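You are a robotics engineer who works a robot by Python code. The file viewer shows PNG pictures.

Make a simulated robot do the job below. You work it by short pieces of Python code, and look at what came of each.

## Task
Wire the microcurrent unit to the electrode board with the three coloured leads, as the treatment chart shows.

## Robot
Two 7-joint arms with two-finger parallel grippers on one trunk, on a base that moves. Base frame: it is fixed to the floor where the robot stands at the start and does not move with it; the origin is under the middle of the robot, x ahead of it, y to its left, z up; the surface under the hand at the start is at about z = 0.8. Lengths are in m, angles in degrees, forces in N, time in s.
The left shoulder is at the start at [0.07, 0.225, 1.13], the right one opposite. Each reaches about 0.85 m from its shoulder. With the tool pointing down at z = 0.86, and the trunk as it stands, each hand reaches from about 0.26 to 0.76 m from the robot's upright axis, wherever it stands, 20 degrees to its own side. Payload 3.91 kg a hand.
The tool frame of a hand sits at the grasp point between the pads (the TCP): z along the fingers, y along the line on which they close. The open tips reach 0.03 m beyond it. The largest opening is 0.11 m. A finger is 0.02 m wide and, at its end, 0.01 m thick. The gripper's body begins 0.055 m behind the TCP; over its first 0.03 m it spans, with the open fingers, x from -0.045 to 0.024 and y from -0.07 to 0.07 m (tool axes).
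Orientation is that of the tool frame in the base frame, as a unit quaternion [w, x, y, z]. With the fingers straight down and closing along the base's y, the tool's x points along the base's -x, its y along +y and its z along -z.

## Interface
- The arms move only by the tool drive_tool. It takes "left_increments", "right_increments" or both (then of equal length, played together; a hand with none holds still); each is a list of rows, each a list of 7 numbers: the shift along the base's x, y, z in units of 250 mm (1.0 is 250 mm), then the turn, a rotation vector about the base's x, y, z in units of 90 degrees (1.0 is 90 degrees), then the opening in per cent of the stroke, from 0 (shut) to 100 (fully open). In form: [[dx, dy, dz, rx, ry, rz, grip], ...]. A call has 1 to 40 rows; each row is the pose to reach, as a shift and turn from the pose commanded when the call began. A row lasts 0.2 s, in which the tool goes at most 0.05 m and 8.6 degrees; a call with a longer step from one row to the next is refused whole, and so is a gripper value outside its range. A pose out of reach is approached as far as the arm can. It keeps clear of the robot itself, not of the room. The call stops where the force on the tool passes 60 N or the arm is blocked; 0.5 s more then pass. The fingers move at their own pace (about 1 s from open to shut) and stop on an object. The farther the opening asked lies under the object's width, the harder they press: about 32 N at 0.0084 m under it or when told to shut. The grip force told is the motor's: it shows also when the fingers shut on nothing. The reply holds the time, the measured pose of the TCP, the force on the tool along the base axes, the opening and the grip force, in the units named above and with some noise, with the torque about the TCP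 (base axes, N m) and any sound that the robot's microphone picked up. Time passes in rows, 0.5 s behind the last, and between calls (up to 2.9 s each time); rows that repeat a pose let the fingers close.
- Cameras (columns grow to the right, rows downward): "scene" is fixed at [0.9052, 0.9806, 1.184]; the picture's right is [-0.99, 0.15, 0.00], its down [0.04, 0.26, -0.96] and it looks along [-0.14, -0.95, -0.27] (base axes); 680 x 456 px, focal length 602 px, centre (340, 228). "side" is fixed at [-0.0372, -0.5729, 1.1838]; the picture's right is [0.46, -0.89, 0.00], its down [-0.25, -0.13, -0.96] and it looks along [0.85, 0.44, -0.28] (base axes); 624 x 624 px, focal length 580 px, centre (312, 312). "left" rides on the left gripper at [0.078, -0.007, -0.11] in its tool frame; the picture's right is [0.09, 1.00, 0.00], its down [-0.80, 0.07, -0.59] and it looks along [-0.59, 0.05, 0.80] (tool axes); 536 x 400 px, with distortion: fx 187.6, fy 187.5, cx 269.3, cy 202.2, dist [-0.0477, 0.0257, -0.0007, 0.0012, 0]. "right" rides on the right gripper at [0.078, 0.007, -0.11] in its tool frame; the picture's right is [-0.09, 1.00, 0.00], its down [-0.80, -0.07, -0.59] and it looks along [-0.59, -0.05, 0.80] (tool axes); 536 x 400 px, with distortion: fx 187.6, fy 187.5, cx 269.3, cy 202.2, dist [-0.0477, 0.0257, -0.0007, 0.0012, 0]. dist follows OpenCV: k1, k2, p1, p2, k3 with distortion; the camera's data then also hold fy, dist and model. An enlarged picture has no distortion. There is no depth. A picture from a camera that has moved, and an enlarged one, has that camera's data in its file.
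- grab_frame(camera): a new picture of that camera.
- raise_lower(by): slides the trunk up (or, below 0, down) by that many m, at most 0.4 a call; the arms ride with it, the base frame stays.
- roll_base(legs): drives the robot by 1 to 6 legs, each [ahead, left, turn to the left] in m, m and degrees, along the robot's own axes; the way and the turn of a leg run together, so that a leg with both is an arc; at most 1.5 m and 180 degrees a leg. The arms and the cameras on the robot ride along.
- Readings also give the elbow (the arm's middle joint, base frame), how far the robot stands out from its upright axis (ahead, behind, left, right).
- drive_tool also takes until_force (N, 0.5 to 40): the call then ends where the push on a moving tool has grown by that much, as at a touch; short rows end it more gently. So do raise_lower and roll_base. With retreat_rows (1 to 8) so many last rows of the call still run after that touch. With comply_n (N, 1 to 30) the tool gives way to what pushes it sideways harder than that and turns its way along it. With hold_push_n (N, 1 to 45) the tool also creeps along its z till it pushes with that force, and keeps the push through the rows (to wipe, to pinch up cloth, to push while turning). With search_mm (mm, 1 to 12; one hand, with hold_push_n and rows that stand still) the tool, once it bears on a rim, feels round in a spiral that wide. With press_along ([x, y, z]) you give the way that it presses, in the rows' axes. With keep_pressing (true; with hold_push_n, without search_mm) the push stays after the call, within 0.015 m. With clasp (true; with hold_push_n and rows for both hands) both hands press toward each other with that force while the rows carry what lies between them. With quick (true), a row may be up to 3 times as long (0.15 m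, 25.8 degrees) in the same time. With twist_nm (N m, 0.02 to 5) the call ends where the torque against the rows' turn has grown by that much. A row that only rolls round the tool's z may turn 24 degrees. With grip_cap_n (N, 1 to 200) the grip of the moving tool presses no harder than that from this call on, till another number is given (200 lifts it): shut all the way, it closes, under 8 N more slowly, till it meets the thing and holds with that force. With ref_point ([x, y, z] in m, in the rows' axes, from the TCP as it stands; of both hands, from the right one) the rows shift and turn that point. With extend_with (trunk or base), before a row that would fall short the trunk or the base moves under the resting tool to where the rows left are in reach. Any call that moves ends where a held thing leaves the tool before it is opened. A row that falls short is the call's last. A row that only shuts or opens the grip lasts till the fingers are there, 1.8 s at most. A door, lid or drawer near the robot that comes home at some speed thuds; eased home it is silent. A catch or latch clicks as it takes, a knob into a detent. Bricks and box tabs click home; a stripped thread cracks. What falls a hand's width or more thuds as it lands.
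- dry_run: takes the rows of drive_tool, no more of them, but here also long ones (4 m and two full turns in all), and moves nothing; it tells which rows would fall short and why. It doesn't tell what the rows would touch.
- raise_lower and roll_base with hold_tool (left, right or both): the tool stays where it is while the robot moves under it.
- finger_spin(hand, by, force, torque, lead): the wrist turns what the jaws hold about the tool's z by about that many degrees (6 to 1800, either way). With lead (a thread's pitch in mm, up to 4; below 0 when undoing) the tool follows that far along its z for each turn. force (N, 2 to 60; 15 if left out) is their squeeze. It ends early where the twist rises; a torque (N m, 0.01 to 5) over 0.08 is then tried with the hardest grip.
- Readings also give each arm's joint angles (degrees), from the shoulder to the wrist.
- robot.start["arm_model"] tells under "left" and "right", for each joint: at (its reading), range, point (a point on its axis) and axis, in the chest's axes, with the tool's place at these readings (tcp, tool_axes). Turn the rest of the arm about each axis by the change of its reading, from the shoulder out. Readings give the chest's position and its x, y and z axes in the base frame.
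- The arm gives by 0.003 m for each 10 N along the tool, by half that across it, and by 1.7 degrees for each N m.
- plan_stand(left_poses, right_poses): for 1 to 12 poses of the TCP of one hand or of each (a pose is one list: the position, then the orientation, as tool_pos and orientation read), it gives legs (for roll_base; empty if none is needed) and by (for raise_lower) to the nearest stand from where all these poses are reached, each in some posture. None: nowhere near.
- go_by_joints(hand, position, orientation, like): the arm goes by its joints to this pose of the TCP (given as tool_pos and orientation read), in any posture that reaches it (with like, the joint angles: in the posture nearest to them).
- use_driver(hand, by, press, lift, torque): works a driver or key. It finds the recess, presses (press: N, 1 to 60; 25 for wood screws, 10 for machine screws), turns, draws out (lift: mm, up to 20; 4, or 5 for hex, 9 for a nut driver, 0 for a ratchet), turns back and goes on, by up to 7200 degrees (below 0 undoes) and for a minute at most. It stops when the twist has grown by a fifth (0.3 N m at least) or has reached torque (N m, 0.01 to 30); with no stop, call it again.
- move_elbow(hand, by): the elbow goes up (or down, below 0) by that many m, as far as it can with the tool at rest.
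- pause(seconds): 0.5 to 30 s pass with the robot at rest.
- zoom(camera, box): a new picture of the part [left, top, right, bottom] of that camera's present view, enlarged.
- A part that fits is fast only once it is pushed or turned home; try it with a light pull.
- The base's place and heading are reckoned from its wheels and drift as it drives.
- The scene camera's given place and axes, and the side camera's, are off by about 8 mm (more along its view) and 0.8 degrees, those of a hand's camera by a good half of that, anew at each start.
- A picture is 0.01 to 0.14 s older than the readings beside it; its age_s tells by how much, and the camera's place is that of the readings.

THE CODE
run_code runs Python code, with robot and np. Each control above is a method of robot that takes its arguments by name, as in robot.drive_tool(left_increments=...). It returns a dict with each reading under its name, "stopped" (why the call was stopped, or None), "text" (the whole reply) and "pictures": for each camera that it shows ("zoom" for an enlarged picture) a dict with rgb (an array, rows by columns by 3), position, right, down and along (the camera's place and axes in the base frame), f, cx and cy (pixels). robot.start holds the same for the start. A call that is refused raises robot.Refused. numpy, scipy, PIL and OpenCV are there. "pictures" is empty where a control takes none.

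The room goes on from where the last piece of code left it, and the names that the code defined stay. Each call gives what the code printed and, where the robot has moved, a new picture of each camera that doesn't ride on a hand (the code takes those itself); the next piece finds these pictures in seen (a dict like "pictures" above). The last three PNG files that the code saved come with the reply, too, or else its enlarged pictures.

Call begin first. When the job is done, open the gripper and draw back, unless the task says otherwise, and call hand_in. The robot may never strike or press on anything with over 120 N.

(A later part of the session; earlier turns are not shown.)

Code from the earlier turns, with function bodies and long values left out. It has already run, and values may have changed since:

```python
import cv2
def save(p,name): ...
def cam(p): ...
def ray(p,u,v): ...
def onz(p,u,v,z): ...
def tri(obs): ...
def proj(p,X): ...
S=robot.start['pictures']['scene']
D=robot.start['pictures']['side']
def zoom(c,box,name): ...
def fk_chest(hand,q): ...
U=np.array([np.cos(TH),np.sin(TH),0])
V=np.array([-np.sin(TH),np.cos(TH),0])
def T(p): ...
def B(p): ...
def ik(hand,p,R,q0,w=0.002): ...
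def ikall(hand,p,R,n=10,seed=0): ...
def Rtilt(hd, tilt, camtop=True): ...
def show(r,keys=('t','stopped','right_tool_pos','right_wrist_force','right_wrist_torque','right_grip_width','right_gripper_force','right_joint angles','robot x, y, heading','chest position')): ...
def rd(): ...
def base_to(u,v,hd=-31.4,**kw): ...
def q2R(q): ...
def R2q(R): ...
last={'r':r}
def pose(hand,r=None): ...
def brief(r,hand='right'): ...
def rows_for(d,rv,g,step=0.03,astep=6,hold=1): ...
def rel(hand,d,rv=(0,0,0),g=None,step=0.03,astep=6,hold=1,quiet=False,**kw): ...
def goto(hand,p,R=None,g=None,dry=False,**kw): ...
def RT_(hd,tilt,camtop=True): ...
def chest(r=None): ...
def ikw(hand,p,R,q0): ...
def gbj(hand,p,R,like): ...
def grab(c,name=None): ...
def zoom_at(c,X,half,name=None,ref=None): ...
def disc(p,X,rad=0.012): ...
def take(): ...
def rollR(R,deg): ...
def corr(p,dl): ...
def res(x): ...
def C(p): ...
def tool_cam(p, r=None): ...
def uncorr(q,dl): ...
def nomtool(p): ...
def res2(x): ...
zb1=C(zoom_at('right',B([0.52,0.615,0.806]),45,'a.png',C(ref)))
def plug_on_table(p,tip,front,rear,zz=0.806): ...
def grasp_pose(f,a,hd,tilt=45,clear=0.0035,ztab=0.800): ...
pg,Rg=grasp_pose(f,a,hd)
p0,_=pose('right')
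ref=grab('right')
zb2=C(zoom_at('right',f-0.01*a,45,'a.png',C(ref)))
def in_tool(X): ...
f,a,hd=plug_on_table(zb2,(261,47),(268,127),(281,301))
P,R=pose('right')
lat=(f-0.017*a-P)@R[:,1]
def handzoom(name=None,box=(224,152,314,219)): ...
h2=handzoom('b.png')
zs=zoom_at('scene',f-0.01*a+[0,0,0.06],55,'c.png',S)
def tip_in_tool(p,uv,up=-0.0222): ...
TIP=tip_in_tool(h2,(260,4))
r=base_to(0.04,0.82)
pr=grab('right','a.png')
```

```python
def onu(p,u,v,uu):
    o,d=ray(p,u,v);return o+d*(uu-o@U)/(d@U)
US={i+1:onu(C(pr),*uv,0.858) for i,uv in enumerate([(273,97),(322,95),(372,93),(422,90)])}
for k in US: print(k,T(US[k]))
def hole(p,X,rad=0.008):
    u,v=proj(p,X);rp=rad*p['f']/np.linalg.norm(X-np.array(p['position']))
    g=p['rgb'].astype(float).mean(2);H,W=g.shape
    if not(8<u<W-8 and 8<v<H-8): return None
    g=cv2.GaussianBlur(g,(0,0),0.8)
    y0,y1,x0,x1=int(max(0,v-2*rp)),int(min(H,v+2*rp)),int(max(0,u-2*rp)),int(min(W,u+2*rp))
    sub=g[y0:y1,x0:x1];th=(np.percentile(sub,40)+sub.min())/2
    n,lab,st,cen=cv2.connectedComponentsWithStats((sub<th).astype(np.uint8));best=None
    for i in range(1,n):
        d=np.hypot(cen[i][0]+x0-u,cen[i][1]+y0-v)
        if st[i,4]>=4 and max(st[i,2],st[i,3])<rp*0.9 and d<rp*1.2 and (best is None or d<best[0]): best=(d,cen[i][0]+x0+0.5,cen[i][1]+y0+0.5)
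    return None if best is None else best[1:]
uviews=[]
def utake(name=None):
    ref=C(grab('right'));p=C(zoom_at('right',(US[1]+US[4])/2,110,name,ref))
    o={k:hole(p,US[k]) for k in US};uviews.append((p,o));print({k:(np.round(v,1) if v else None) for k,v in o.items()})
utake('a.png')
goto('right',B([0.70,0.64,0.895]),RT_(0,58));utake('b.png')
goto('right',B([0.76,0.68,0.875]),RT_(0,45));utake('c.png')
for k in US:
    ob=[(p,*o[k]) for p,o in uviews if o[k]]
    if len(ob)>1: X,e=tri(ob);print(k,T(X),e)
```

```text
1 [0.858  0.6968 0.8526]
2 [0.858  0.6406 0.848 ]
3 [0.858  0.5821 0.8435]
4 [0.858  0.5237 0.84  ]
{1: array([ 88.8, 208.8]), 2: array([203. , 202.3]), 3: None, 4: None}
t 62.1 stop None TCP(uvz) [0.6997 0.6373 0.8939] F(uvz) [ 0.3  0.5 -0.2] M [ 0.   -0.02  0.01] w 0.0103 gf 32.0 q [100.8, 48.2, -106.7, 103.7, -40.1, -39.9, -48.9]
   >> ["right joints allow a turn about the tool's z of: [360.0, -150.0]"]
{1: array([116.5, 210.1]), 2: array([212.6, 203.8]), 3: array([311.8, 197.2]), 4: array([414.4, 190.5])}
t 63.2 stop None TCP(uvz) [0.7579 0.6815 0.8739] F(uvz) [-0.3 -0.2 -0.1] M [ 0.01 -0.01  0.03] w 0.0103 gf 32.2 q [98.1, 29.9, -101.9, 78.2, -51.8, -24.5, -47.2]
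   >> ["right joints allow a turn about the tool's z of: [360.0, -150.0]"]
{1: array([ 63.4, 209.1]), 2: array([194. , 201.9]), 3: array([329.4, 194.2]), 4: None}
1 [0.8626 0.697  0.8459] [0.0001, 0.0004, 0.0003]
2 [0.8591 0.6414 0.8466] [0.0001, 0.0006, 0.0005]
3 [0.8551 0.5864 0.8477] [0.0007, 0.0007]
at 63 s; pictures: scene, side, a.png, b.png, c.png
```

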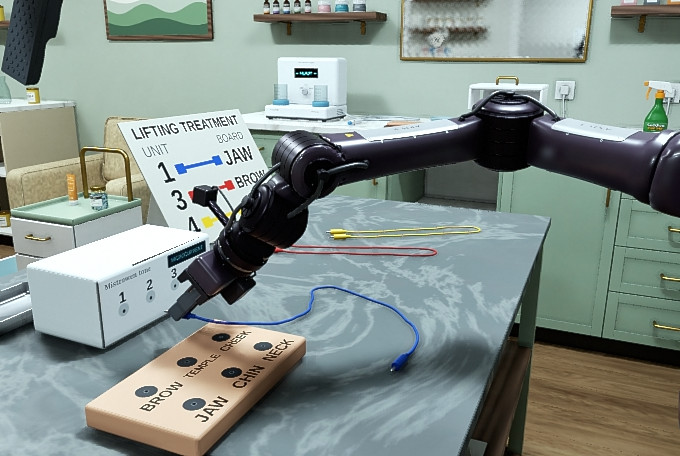

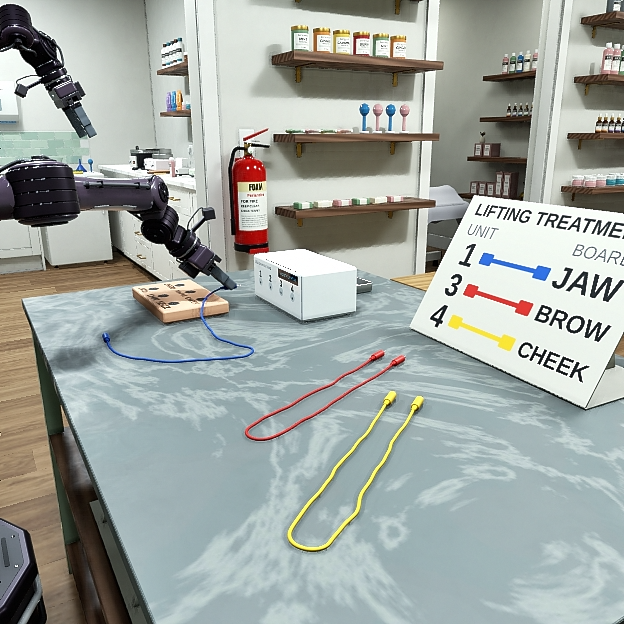

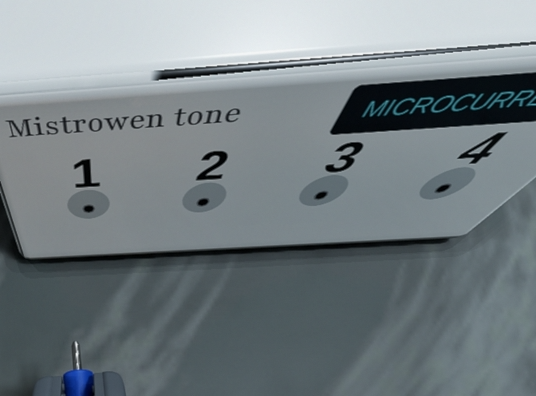

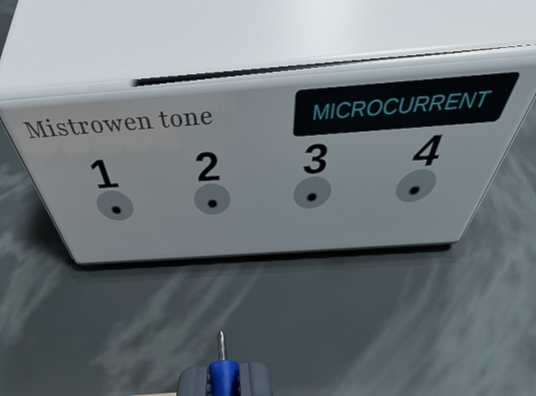

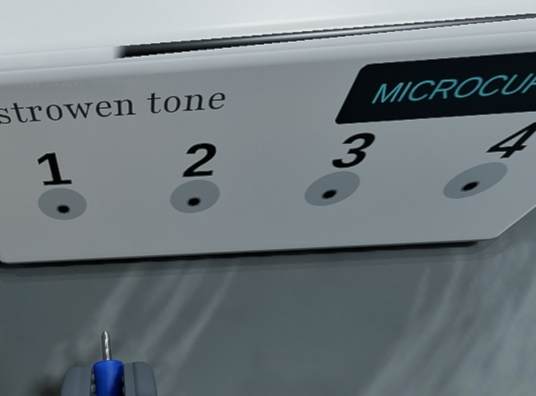

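```python
US={1:B([0.8626,0.697,0.8459]),2:B([0.8591,0.6414,0.8466]),3:B([0.8551,0.5864,0.8477]),4:B([0.852,0.531,0.848])}
for p,o in uviews:
    for k in US: o[k]=hole(p,US[k])
for k in US:
    ob=[(p,*o[k]) for p,o in uviews if o[k]]
    X,e=tri(ob);print(k,T(X),e);US[k]=X
za=zoom_at('right',US[1],40,'a.png',C(grab('right')))
zs=robot.zoom(camera='scene',box=[100,270,213,346])['pictures']['zoom'];save(zs,'b.png')
zd=robot.zoom(camera='side',box=[210,232,314,336])['pictures']['zoom'];save(zd,'c.png')
```

```text
1 [0.8625 0.6969 0.846 ] [0.0001, 0.0004, 0.0003]
2 [0.8591 0.6414 0.8466] [0.0001, 0.0006, 0.0006]
Traceback (most recent call last):
  File "code21", line 7, in <module>
    X,e=tri(ob);print(k,T(X),e);US[k]=X
        ~~~^^^^
  File "code2", line 17, in tri
    x=np.linalg.solve(A,b)
numpy.linalg.LinAlgError: Singular matrix
at 63 s; pictures: none, as the robot has not moved
```

```python
man={3:[(321,195.5),(311.8,197.2),(329.4,194.2)],4:[(442.5,188.5),(414.4,190.5),(470.3,186.7)]}
for k in man:
    X,e=tri([(uviews[i][0],*man[k][i]) for i in range(3)]);print(k,T(X),e);US[k]=X
za=zoom_at('right',US[1],40,'a.png',C(grab('right')))
zs=robot.zoom(camera='scene',box=[100,270,213,346])['pictures']['zoom'];save(zs,'b.png')
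zd=robot.zoom(camera='side',box=[210,232,314,336])['pictures']['zoom'];save(zd,'c.png')
```

```text
3 [0.8555 0.5863 0.8475] [0.0002, 0.0008, 0.0007]
4 [0.8521 0.5315 0.848 ] [0.0004, 0.0009, 0.0008]
at 63 s; pictures: a.png, b.png, c.png
```

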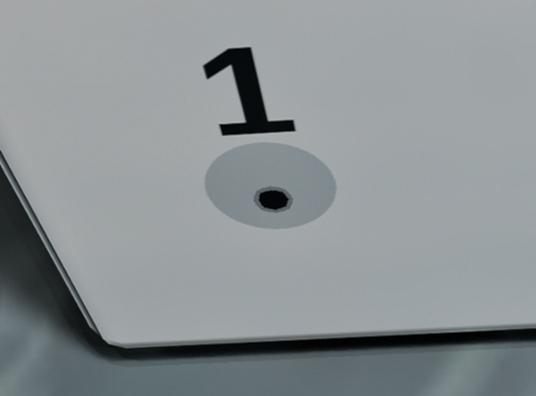

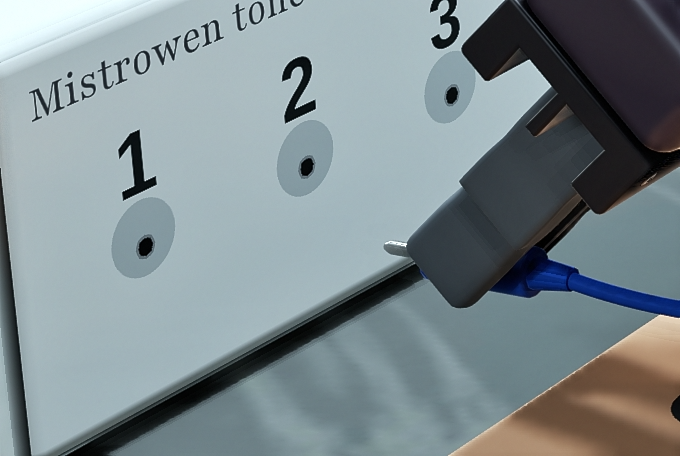

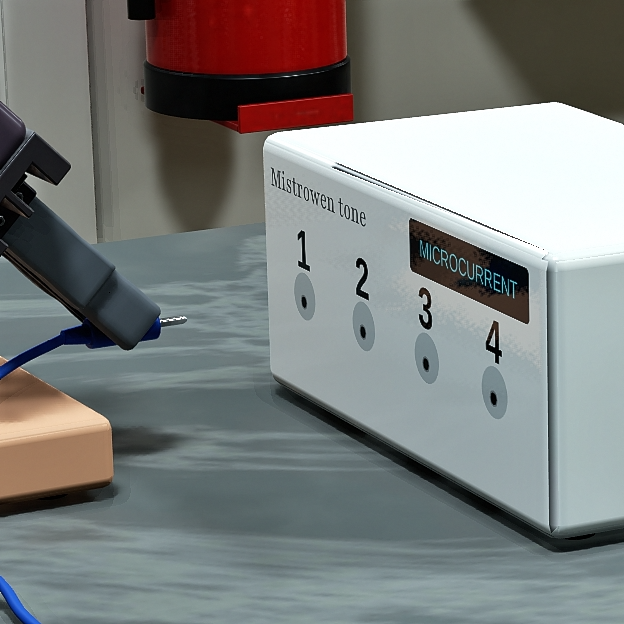

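```python
HU=-3.0
NU=B([np.cos(np.radians(HU)),np.sin(np.radians(HU)),0])
def tipw():
    P,R=pose('right');return P+R@TIP
def tip_to(X,R,**kw): return goto('right',X-R@TIP,R,**kw)
RU=RT_(HU,45)
tip_to(US[1]-0.02*NU,RU,step=0.015)
tip_to(US[1]-0.005*NU,RU,step=0.005,hold=2)
def three(X,hs=30,hd=26,box=(224,135,314,202)):
    a=handzoom('a.png',box);b=zoom_at('scene',X,hs,'b.png',S);c=zoom_at('side',X,hd,'c.png',D)
    P,R=pose('right');ax=R@np.array([1,0,1])/np.sqrt(2);t=tipw()
    print('tip',T(t),'axis',T(ax))
    for n,p in (('hand',a),('scene',b),('side',c)): print(n,'hole',proj(p,X).round(1),'tip',proj(p,t).round(1),'pin base',proj(p,t-0.0135*ax).round(1),'rear',proj(p,t-0.05*ax).round(1))
    return a,b,c
v3=three(US[1])
```

```text
t 64.2 stop None TCP(uvz) [0.7985 0.7001 0.8707] F(uvz) [-0.3 -0.2  0. ] M [0. 0. 0.] w 0.0103 gf 32.5 q [96.1, 20.1, -101.6, 63.0, -51.3, -22.7, -48.3]
   >> ["right joints allow a turn about the tool's z of: [360.0, -150.0]"]
t 65.3 stop None TCP(uvz) [0.8126 0.6977 0.8682] F(uvz) [-0.9  0.  -0.6] M [0.02 0.01 0.01] w 0.0103 gf 32.3 q [95.4, 17.8, -102.1, 57.9, -50.0, -21.0, -50.7]
   >> ["right joints allow a turn about the tool's z of: [360.0, -150.0]"]
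tip [0.8582 0.6962 0.8461] axis [ 0.9985 -0.0543  0.0028]
hand hole [254.9  73.9] tip [262.4  98.2] pin base [267.9 179.9] rear [283.6 410.9]
scene hole [345.5 231. ] tip [376.  233.4] pin base [456.6 252.4] rear [680.1 304.9]
side hole [306.5 308.5] tip [288.8 311.5] pin base [225.7 319.6] rear [ 52.5 341.8]
at 65 s; pictures: scene, side, a.png, b.png, c.png
```

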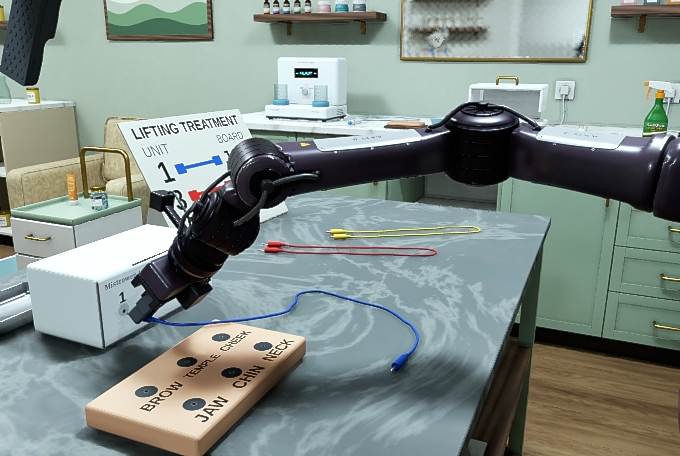

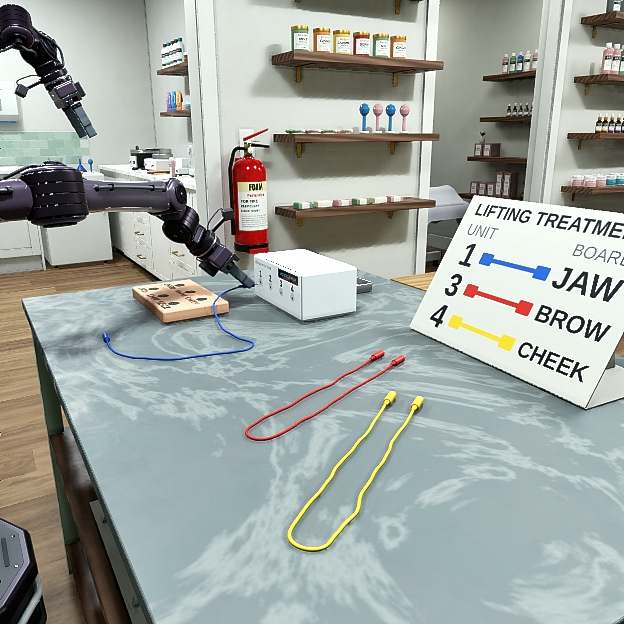

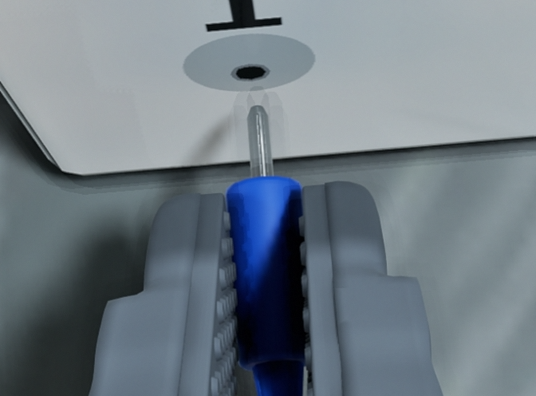

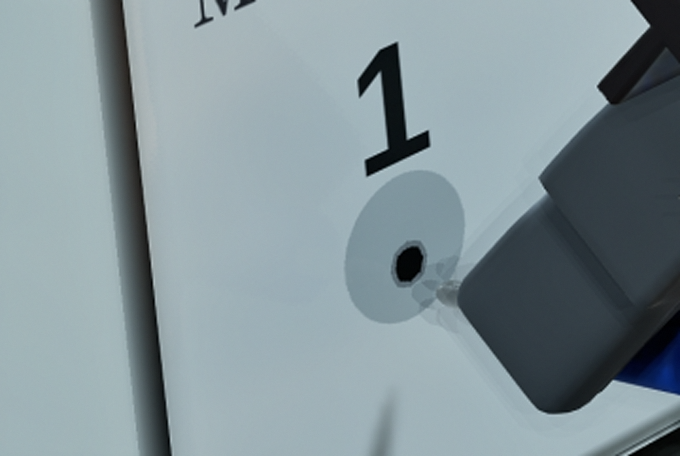

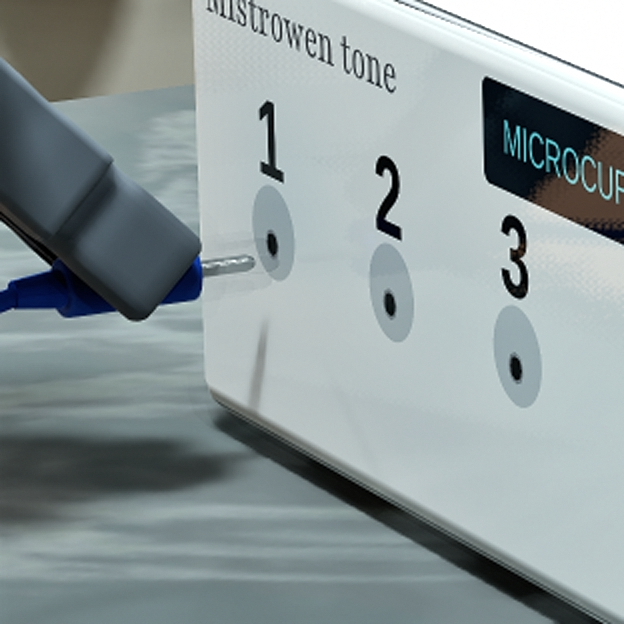

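```python
def offset(ps,holes,tips,X,w=(1,1,0.7)):
    A=[];b=[]
    for p,h,t,ww in zip(ps,holes,tips,w):
        if h is None: continue
        J=np.column_stack([(proj(p,X+1e-3*e)-proj(p,X))/1e-3 for e in np.eye(3)])
        sc=ww*np.linalg.norm(X-np.array(p['position']))/p['f']
        A.append(J*sc);b.append((np.array(h,float)-np.array(t,float))*sc)
    A=np.vstack(A);b=np.concatenate(b);d=np.linalg.lstsq(A,b,rcond=None)[0]
    print('hole - tip (uvz, mm)',T(d)*1000,'res',np.round((A@d-b)*1000,2));return d
d=offset(v3,[(250,72.5),(408,263),(272,243.5)],[(257,105),(436,290),(255,261)],US[1])
rel('right',d-0.003*NU,step=0.005,hold=2)
v3=three(US[1])
```

```text
hole - tip (uvz, mm) [3.991  0.3028 3.1061] res [ 0.13  0.1  -0.13  0.01 -0.   -0.08]
t 66.0 stop None TCP(uvz) [0.8126 0.6996 0.8697] F(uvz) [-0.3  0.4  0.1] M [ 0.01 -0.03 -0.03] w 0.0103 gf 31.9 q [95.7, 17.4, -101.9, 57.4, -50.4, -20.8, -50.7]
   >> ["right joints allow a turn about the tool's z of: [360.0, -150.0]"]
tip [0.8582 0.6981 0.8476] axis [ 0.9985 -0.0543  0.0028]
hand hole [264.9  85. ] tip [260.1 106.6] pin base [265.5 188.1] rear [281.  418.4]
scene hole [345.5 231. ] tip [364.  227.7] pin base [444.8 246.7] rear [668.6 299.2]
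side hole [306.5 308.5] tip [284.4 302.1] pin base [221.4 310.2] rear [ 48.2 332.3]
at 66 s; pictures: scene, side, a.png, b.png, c.png
```

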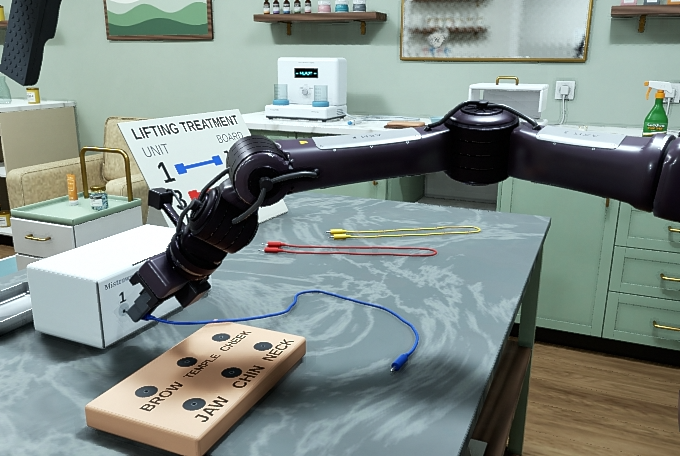

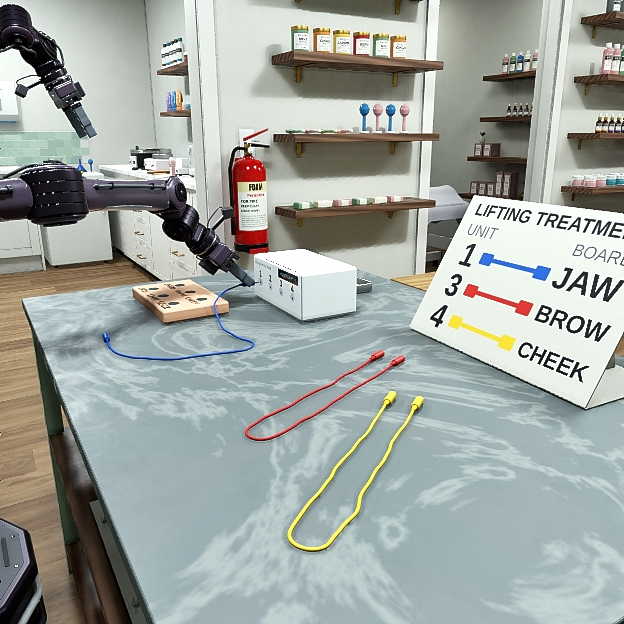

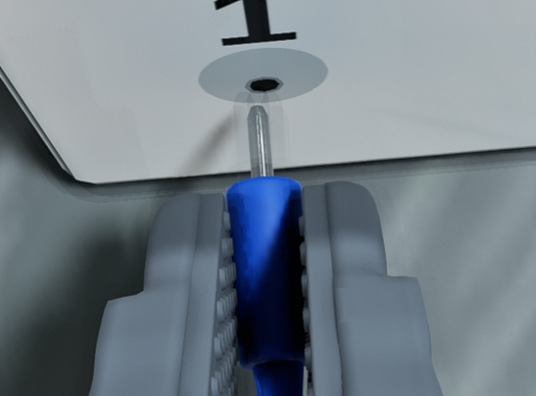

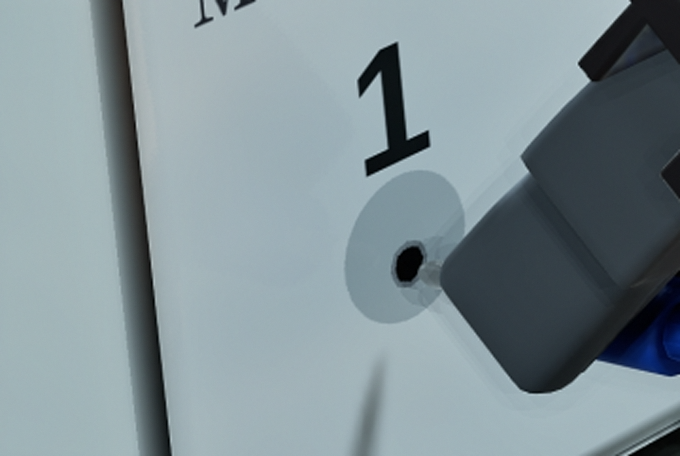

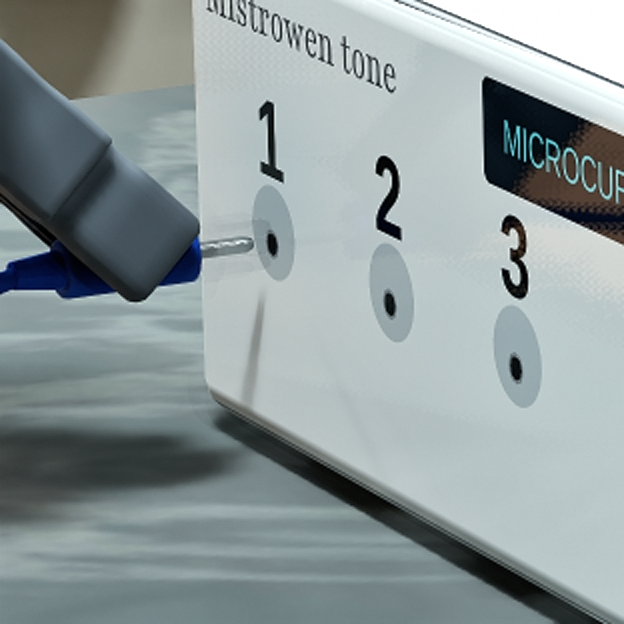

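```python
d=offset(v3,[(264.5,85),(408,263),(272,243.5)],[(257,105),(418,269),(253,243.5)],US[1])
rel('right',d-0.002*NU,step=0.005,hold=2)
v3=three(US[1])
```

```text
hole - tip (uvz, mm) [ 3.2671 -1.638  -0.2644] res [ 0.05  0.05 -0.11 -0.1  -0.07  0.13]
t 66.7 stop None TCP(uvz) [0.8139 0.6975 0.8702] F(uvz) [0.2 0.1 0.5] M [ 0.01 -0.01  0.03] w 0.0103 gf 31.9 q [95.6, 17.5, -102.0, 57.0, -50.1, -20.5, -51.1]
   >> ["right joints allow a turn about the tool's z of: [360.0, -150.0]"]
tip [0.8595 0.696  0.8481] axis [ 0.9985 -0.0543  0.0028]
hand hole [249.9  93. ] tip [257.  103.8] pin base [262.5 184.9] rear [278.1 414.2]
scene hole [345.5 231. ] tip [367.6 216.3] pin base [448.2 235.1] rear [671.4 287.3]
side hole [306.5 308.5] tip [295.1 301.1] pin base [232.1 309.1] rear [ 58.9 331.3]
at 67 s; pictures: scene, side, a.png, b.png, c.png
```

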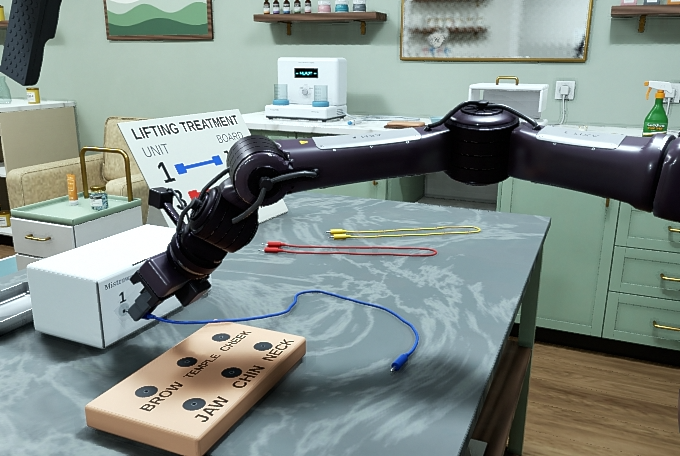

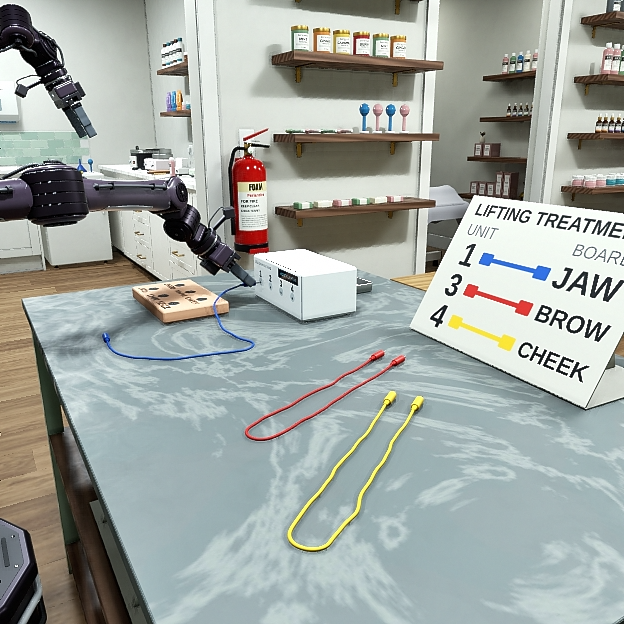

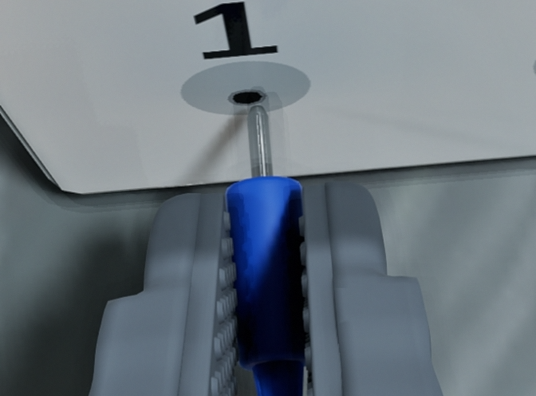

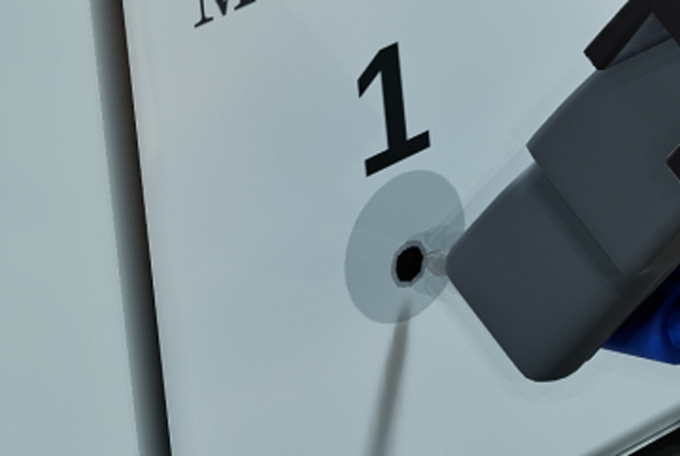

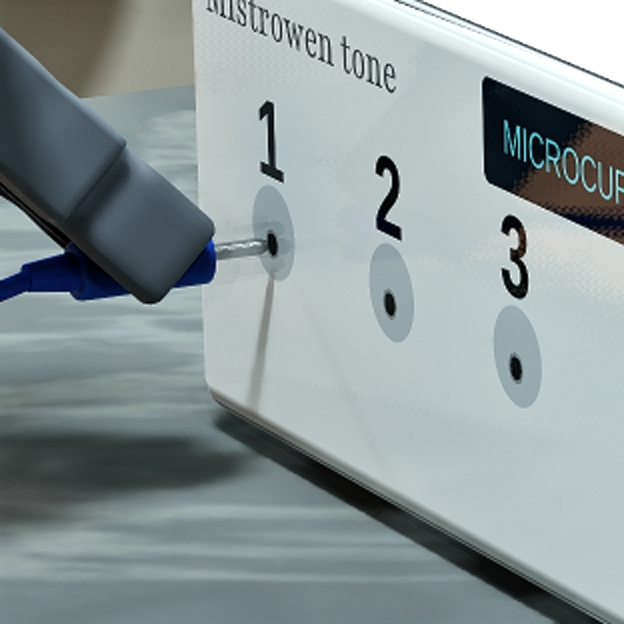

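```python
def hp(p,guess,win=22):
    g=cv2.GaussianBlur(p['rgb'].astype(float).mean(2),(0,0),0.8);u,v=map(int,guess)
    y0,x0=max(0,v-win),max(0,u-win);sub=g[y0:v+win,x0:u+win];th=sub.min()+0.3*(np.median(sub)-sub.min())
    n,lab,st,cen=cv2.connectedComponentsWithStats((sub<th).astype(np.uint8))
    i=1+np.argmax(st[1:,4]);return cen[i]+[x0+0.5,y0+0.5]
for i in range(5):
    r=robot.pause(seconds=0.5);last['r']=r
    p=handzoom(None,(224,135,314,202));print(r['t'],T(tipw()),hp(p,(252,92)))
save(p,'a.png')
```

```text
67.2 [0.8595 0.6959 0.8481] [247.052  97.348]
67.7 [0.8595 0.696  0.8481] [247.5637  97.492 ]
68.2 [0.8595 0.6961 0.8481] [247.7698  97.4087]
68.8 [0.8595 0.6961 0.8481] [247.8625  97.4522]
69.3 [0.8595 0.6961 0.8481] [247.631   97.4563]
at 69 s; pictures: scene, side, a.png
```

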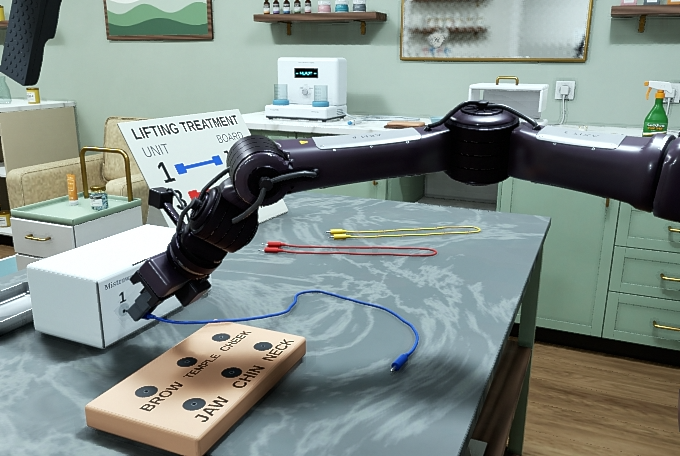

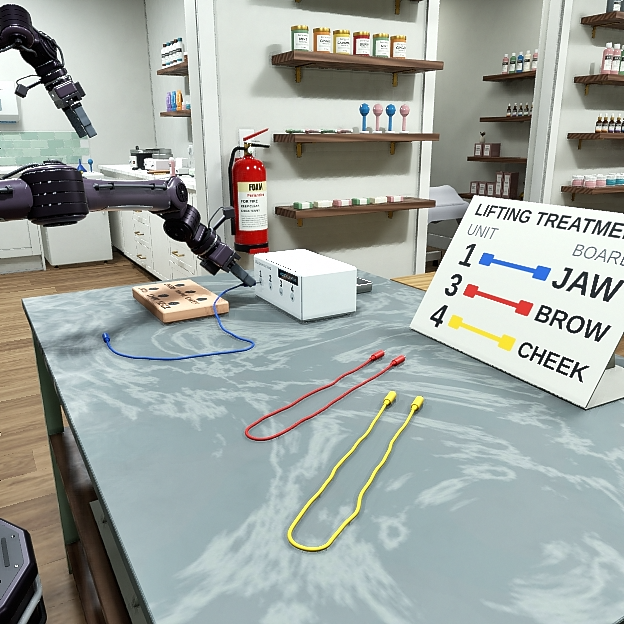

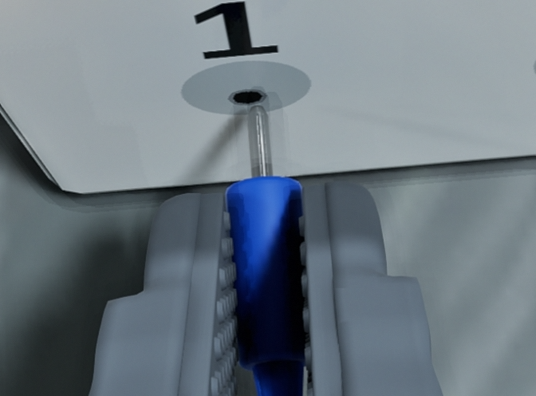

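```python
d=offset(v3,[(247.6,97.4),(408,263),(272,243.5)],[(257,105),(426,259),(267,245)],US[1])
rel('right',B([0,0.0009,-0.0002]),hold=1)
p=handzoom(None,(224,135,314,202));print(T(tipw()),hp(p,(252,92)))
r=rel('right',0.007*NU,step=0.001,hold=0,until_force=4)
v3=three(US[1])
```

```text
hole - tip (uvz, mm) [ 1.6843  1.3575 -0.2758] res [ 0.   -0.04  0.   -0.01 -0.06  0.05]
t 69.7 stop None TCP(uvz) [0.8152 0.6994 0.8709] F(uvz) [ 0.6 -0.7  0.4] M [-0.   -0.01  0.02] w 0.0103 gf 32.3 q [95.6, 17.3, -101.9, 56.9, -50.2, -20.6, -51.0]
   >> ["right joints allow a turn about the tool's z of: [360.0, -150.0]"]
[0.8608 0.6979 0.8488] [255.8876  96.9147]
t 71.3 stop None TCP(uvz) [0.819  0.6979 0.8703] F(uvz) [-1.1  2.5 -0.8] M [0.04 0.03 0.07] w 0.0104 gf 32.0 q [95.4, 16.3, -102.0, 54.5, -49.7, -19.3, -52.2]
   >> ["right joints allow a turn about the tool's z of: [360.0, -150.0]"]
tip [0.8646 0.6966 0.8481] axis [ 0.9987 -0.0515 -0.0001]
hand hole [253.3 127.9] tip [253.2 109.8] pin base [258.4 191.3] rear [273.3 421.5]
scene hole [345.5 231. ] tip [332.8 212. ] pin base [413.2 230.4] rear [636.  281.3]
side hole [306.5 308.5] tip [316.7 297.4] pin base [254.  305.3] rear [ 81.6 326.9]
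at 71 s; pictures: scene, side, a.png, b.png, c.png
```

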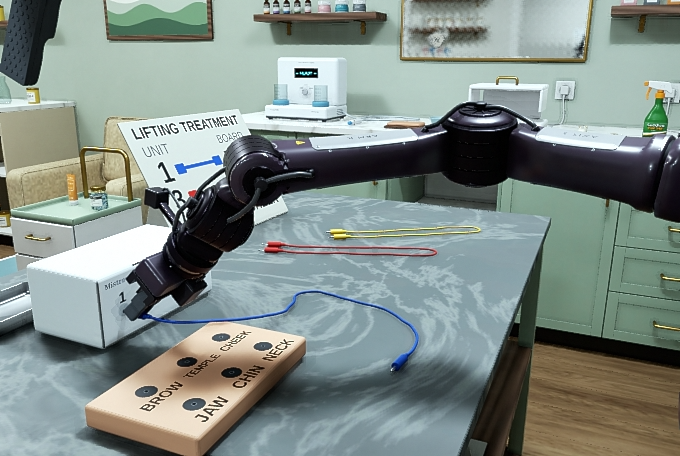

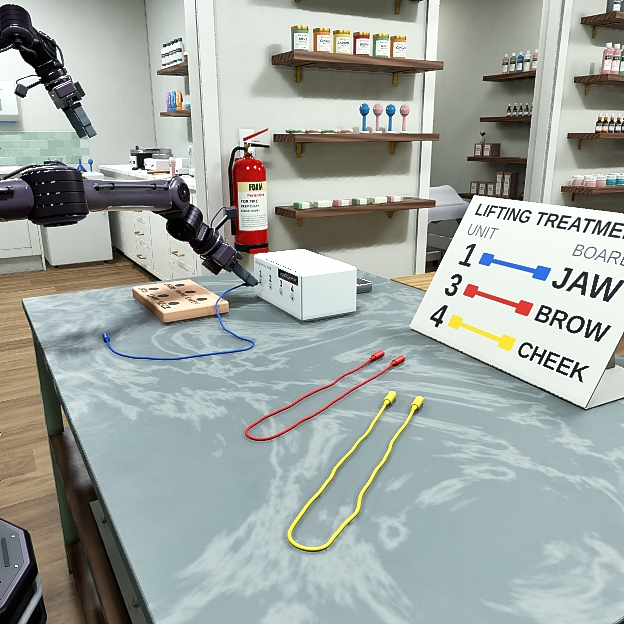

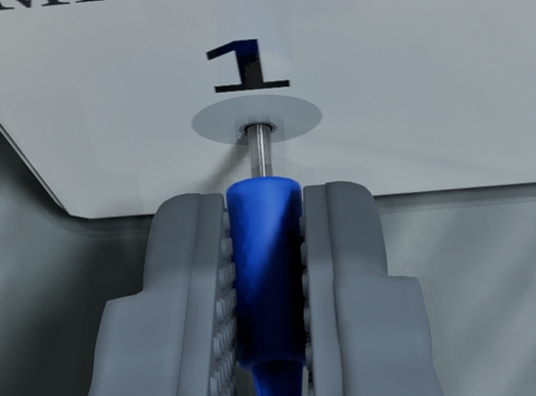

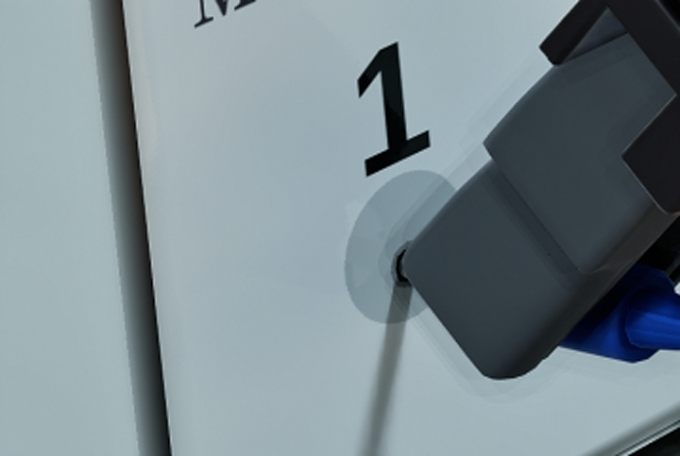

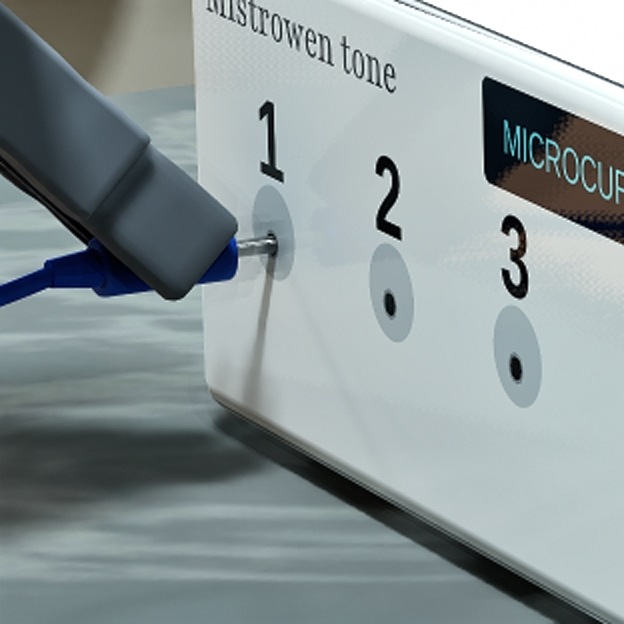

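```python
def fmean(hand='right'):
    r=robot.pause(seconds=0.6);last['r']=r;return np.array(r[hand+'_wrist_force'])
for i in range(3):
    F=fmean();lat=F-NU*(F@NU)
    r=rel('right',0.003*NU+lat*0.00012,step=0.001,hold=2)
    print('   depth',(tipw()-US[1])@NU)
v3=three(US[1])
```

```text
t 73.2 stop None TCP(uvz) [0.8237 0.6985 0.8698] F(uvz) [-2.5  0.4  2. ] M [-0.03  0.01  0.03] w 0.0104 gf 32.5 q [95.2, 15.5, -102.1, 53.0, -49.3, -19.0, -52.7]
   >> ["right joints allow a turn about the tool's z of: [360.0, -150.0]"]
   depth 0.00686074348270588
t 75.1 stop None TCP(uvz) [0.8248 0.6983 0.8697] F(uvz) [-6.1  1.7  1.1] M [0.02 0.13 0.04] w 0.0103 gf 32.1 q [95.1, 14.9, -102.1, 51.8, -49.5, -18.4, -53.1]
   >> ["right joints allow a turn about the tool's z of: [360.0, -150.0]"]
   depth 0.007868523353817606
t 77.0 stop None TCP(uvz) [0.8271 0.6974 0.871 ] F(uvz) [-9.9  1.6  1.7] M [0.04 0.21 0.07] w 0.0103 gf 32.3 q [95.0, 14.4, -102.1, 50.6, -49.5, -17.7, -53.6]
   >> ["right joints allow a turn about the tool's z of: [360.0, -150.0]"]
   depth 0.010028667674340604
tip [0.8725 0.6961 0.8484] axis [ 0.9987 -0.0498 -0.0097]
hand hole [265.6 160.1] tip [262.7  94.2] pin base [268.3 175.5] rear [284.  405.9]
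scene hole [345.5 231. ] tip [286.6 199.3] pin base [366.4 216.5] rear [587.5 264.2]
side hole [306.5 308.5] tip [353.2 291.6] pin base [290.8 298.8] rear [119.4 318.7]
at 77 s; pictures: scene, side, a.png, b.png, c.png
```

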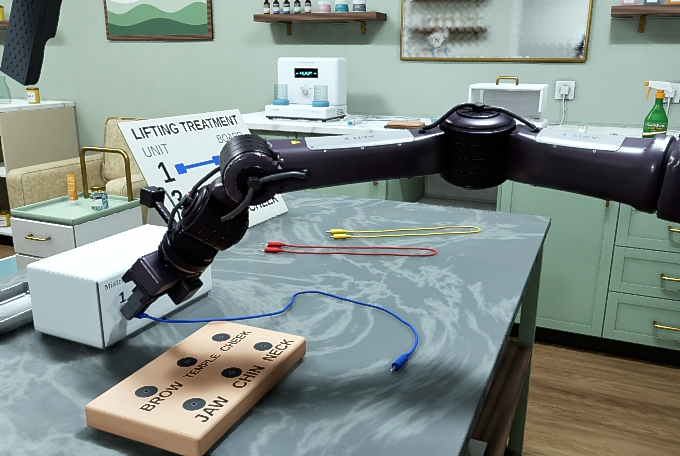

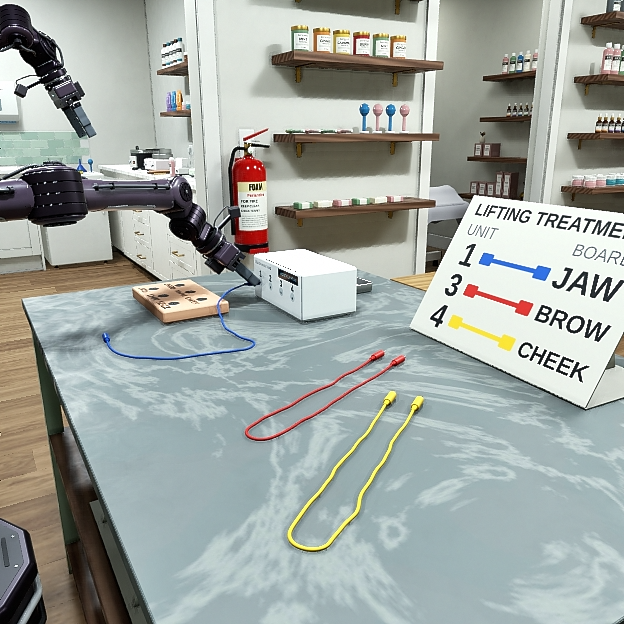

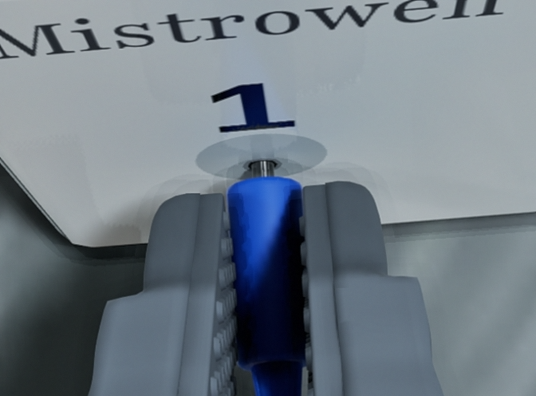

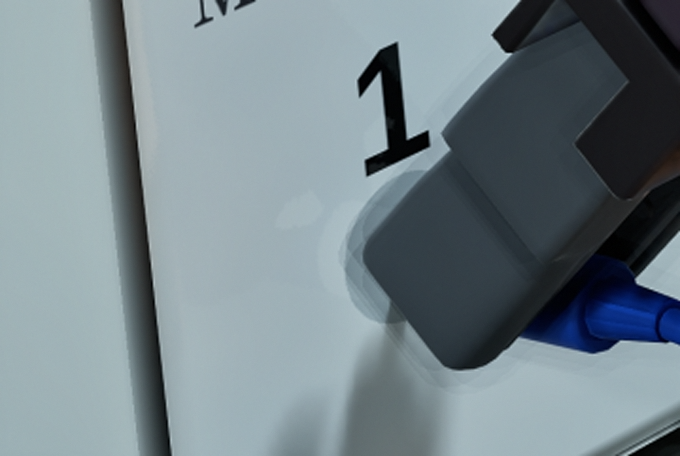

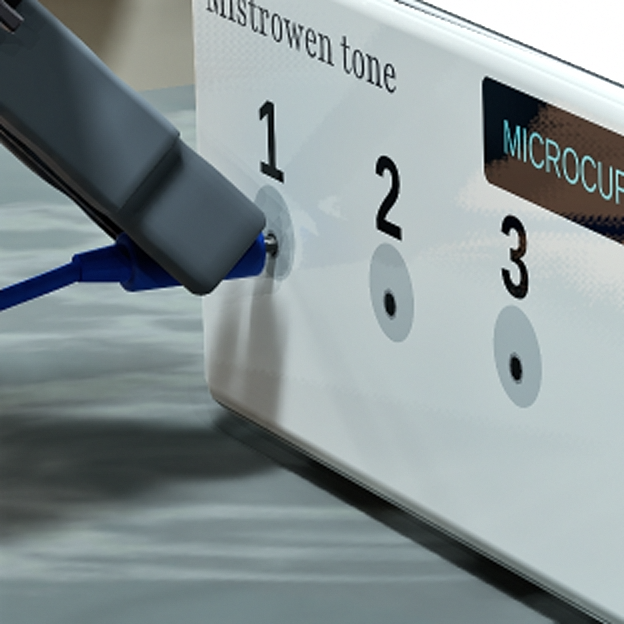

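```python
ubox=[170,240,230,300]
def unit_img(): return robot.zoom(camera='scene',box=[30,255,130,355])['pictures']['zoom']
U0=unit_img()
def unit_shift():
    a=U0['rgb'].mean(2).astype(np.float32);b=unit_img()['rgb'].mean(2).astype(np.float32)
    H,W=a.shape;sl=(slice(int(H*0.1),H),slice(0,int(W*0.78)))
    (dx,dy),_=cv2.phaseCorrelate(a[sl],b[sl],cv2.createHanningWindow(a[sl].shape[::-1],cv2.CV_32F));return round(dx/U0['f']*0.88*1000,2),round(dy/U0['f']*0.88*1000,2)
for i in range(4):
    F=fmean();lat=F-NU*(F@NU)
    if -F@NU>19: break
    r=rel('right',0.002*NU+lat*0.0001,step=0.001,hold=2)
    sh=unit_shift();print('   depth',(tipw()-US[1])@NU,'unit moved mm',sh)
    if abs(sh[0])>0.7: break
v3=three(US[1])
```

```text
t 78.7 stop None TCP(uvz) [0.8294 0.6986 0.8709] F(uvz) [-8.6  0.7  1.2] M [-0.03  0.15  0.01] w 0.0103 gf 31.4 q [94.9, 13.7, -102.2, 49.4, -49.4, -17.4, -54.0]
   >> ["right joints allow a turn about the tool's z of: [360.0, -150.0]", 'heard: snap']
   depth 0.012355905715761999 unit moved mm (-0.0, 0.0)
t 80.4 stop None TCP(uvz) [0.8315 0.6991 0.8704] F(uvz) [-11.2  -0.2   1.6] M [-0.04  0.15 -0.02] w 0.0103 gf 31.9 q [94.8, 13.2, -102.2, 48.4, -49.3, -17.1, -54.3]
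   >> ["right joints allow a turn about the tool's z of: [360.0, -150.0]"]
   depth 0.014481011222758423 unit moved mm (-0.01, 0.01)
t 82.1 stop None TCP(uvz) [0.8318 0.6991 0.8704] F(uvz) [-16.5  -0.1   1.2] M [0.02 0.31 0.04] w 0.0103 gf 32.0 q [94.7, 12.7, -102.2, 47.3, -49.5, -16.5, -54.8]
   >> ["right joints allow a turn about the tool's z of: [360.0, -150.0]"]
   depth 0.014596503443892137 unit moved mm (-0.01, 0.01)
t 83.8 stop None TCP(uvz) [0.8319 0.6991 0.8705] F(uvz) [-18.4   0.5   1.4] M [ 0.07  0.39 -0.01] w 0.0103 gf 32.4 q [94.7, 12.4, -102.2, 46.7, -49.6, -16.1, -55.0]
   >> ["right joints allow a turn about the tool's z of: [360.0, -150.0]"]
   depth 0.014635647669846777 unit moved mm (-0.02, 0.01)
tip [0.8772 0.6978 0.8477] axis [ 0.9986 -0.0505 -0.0134]
hand hole [265.7 184.2] tip [249.2  93.7] pin base [254.7 174.3] rear [270.2 402. ]
scene hole [345.5 231. ] tip [248.6 203.3] pin base [328.  220.2] rear [548.1 266.9]
side hole [306.5 308.5] tip [370.5 290.2] pin base [308.4 297.1] rear [137.6 316.2]
at 84 s; pictures: scene, side, a.png, b.png, c.png
```

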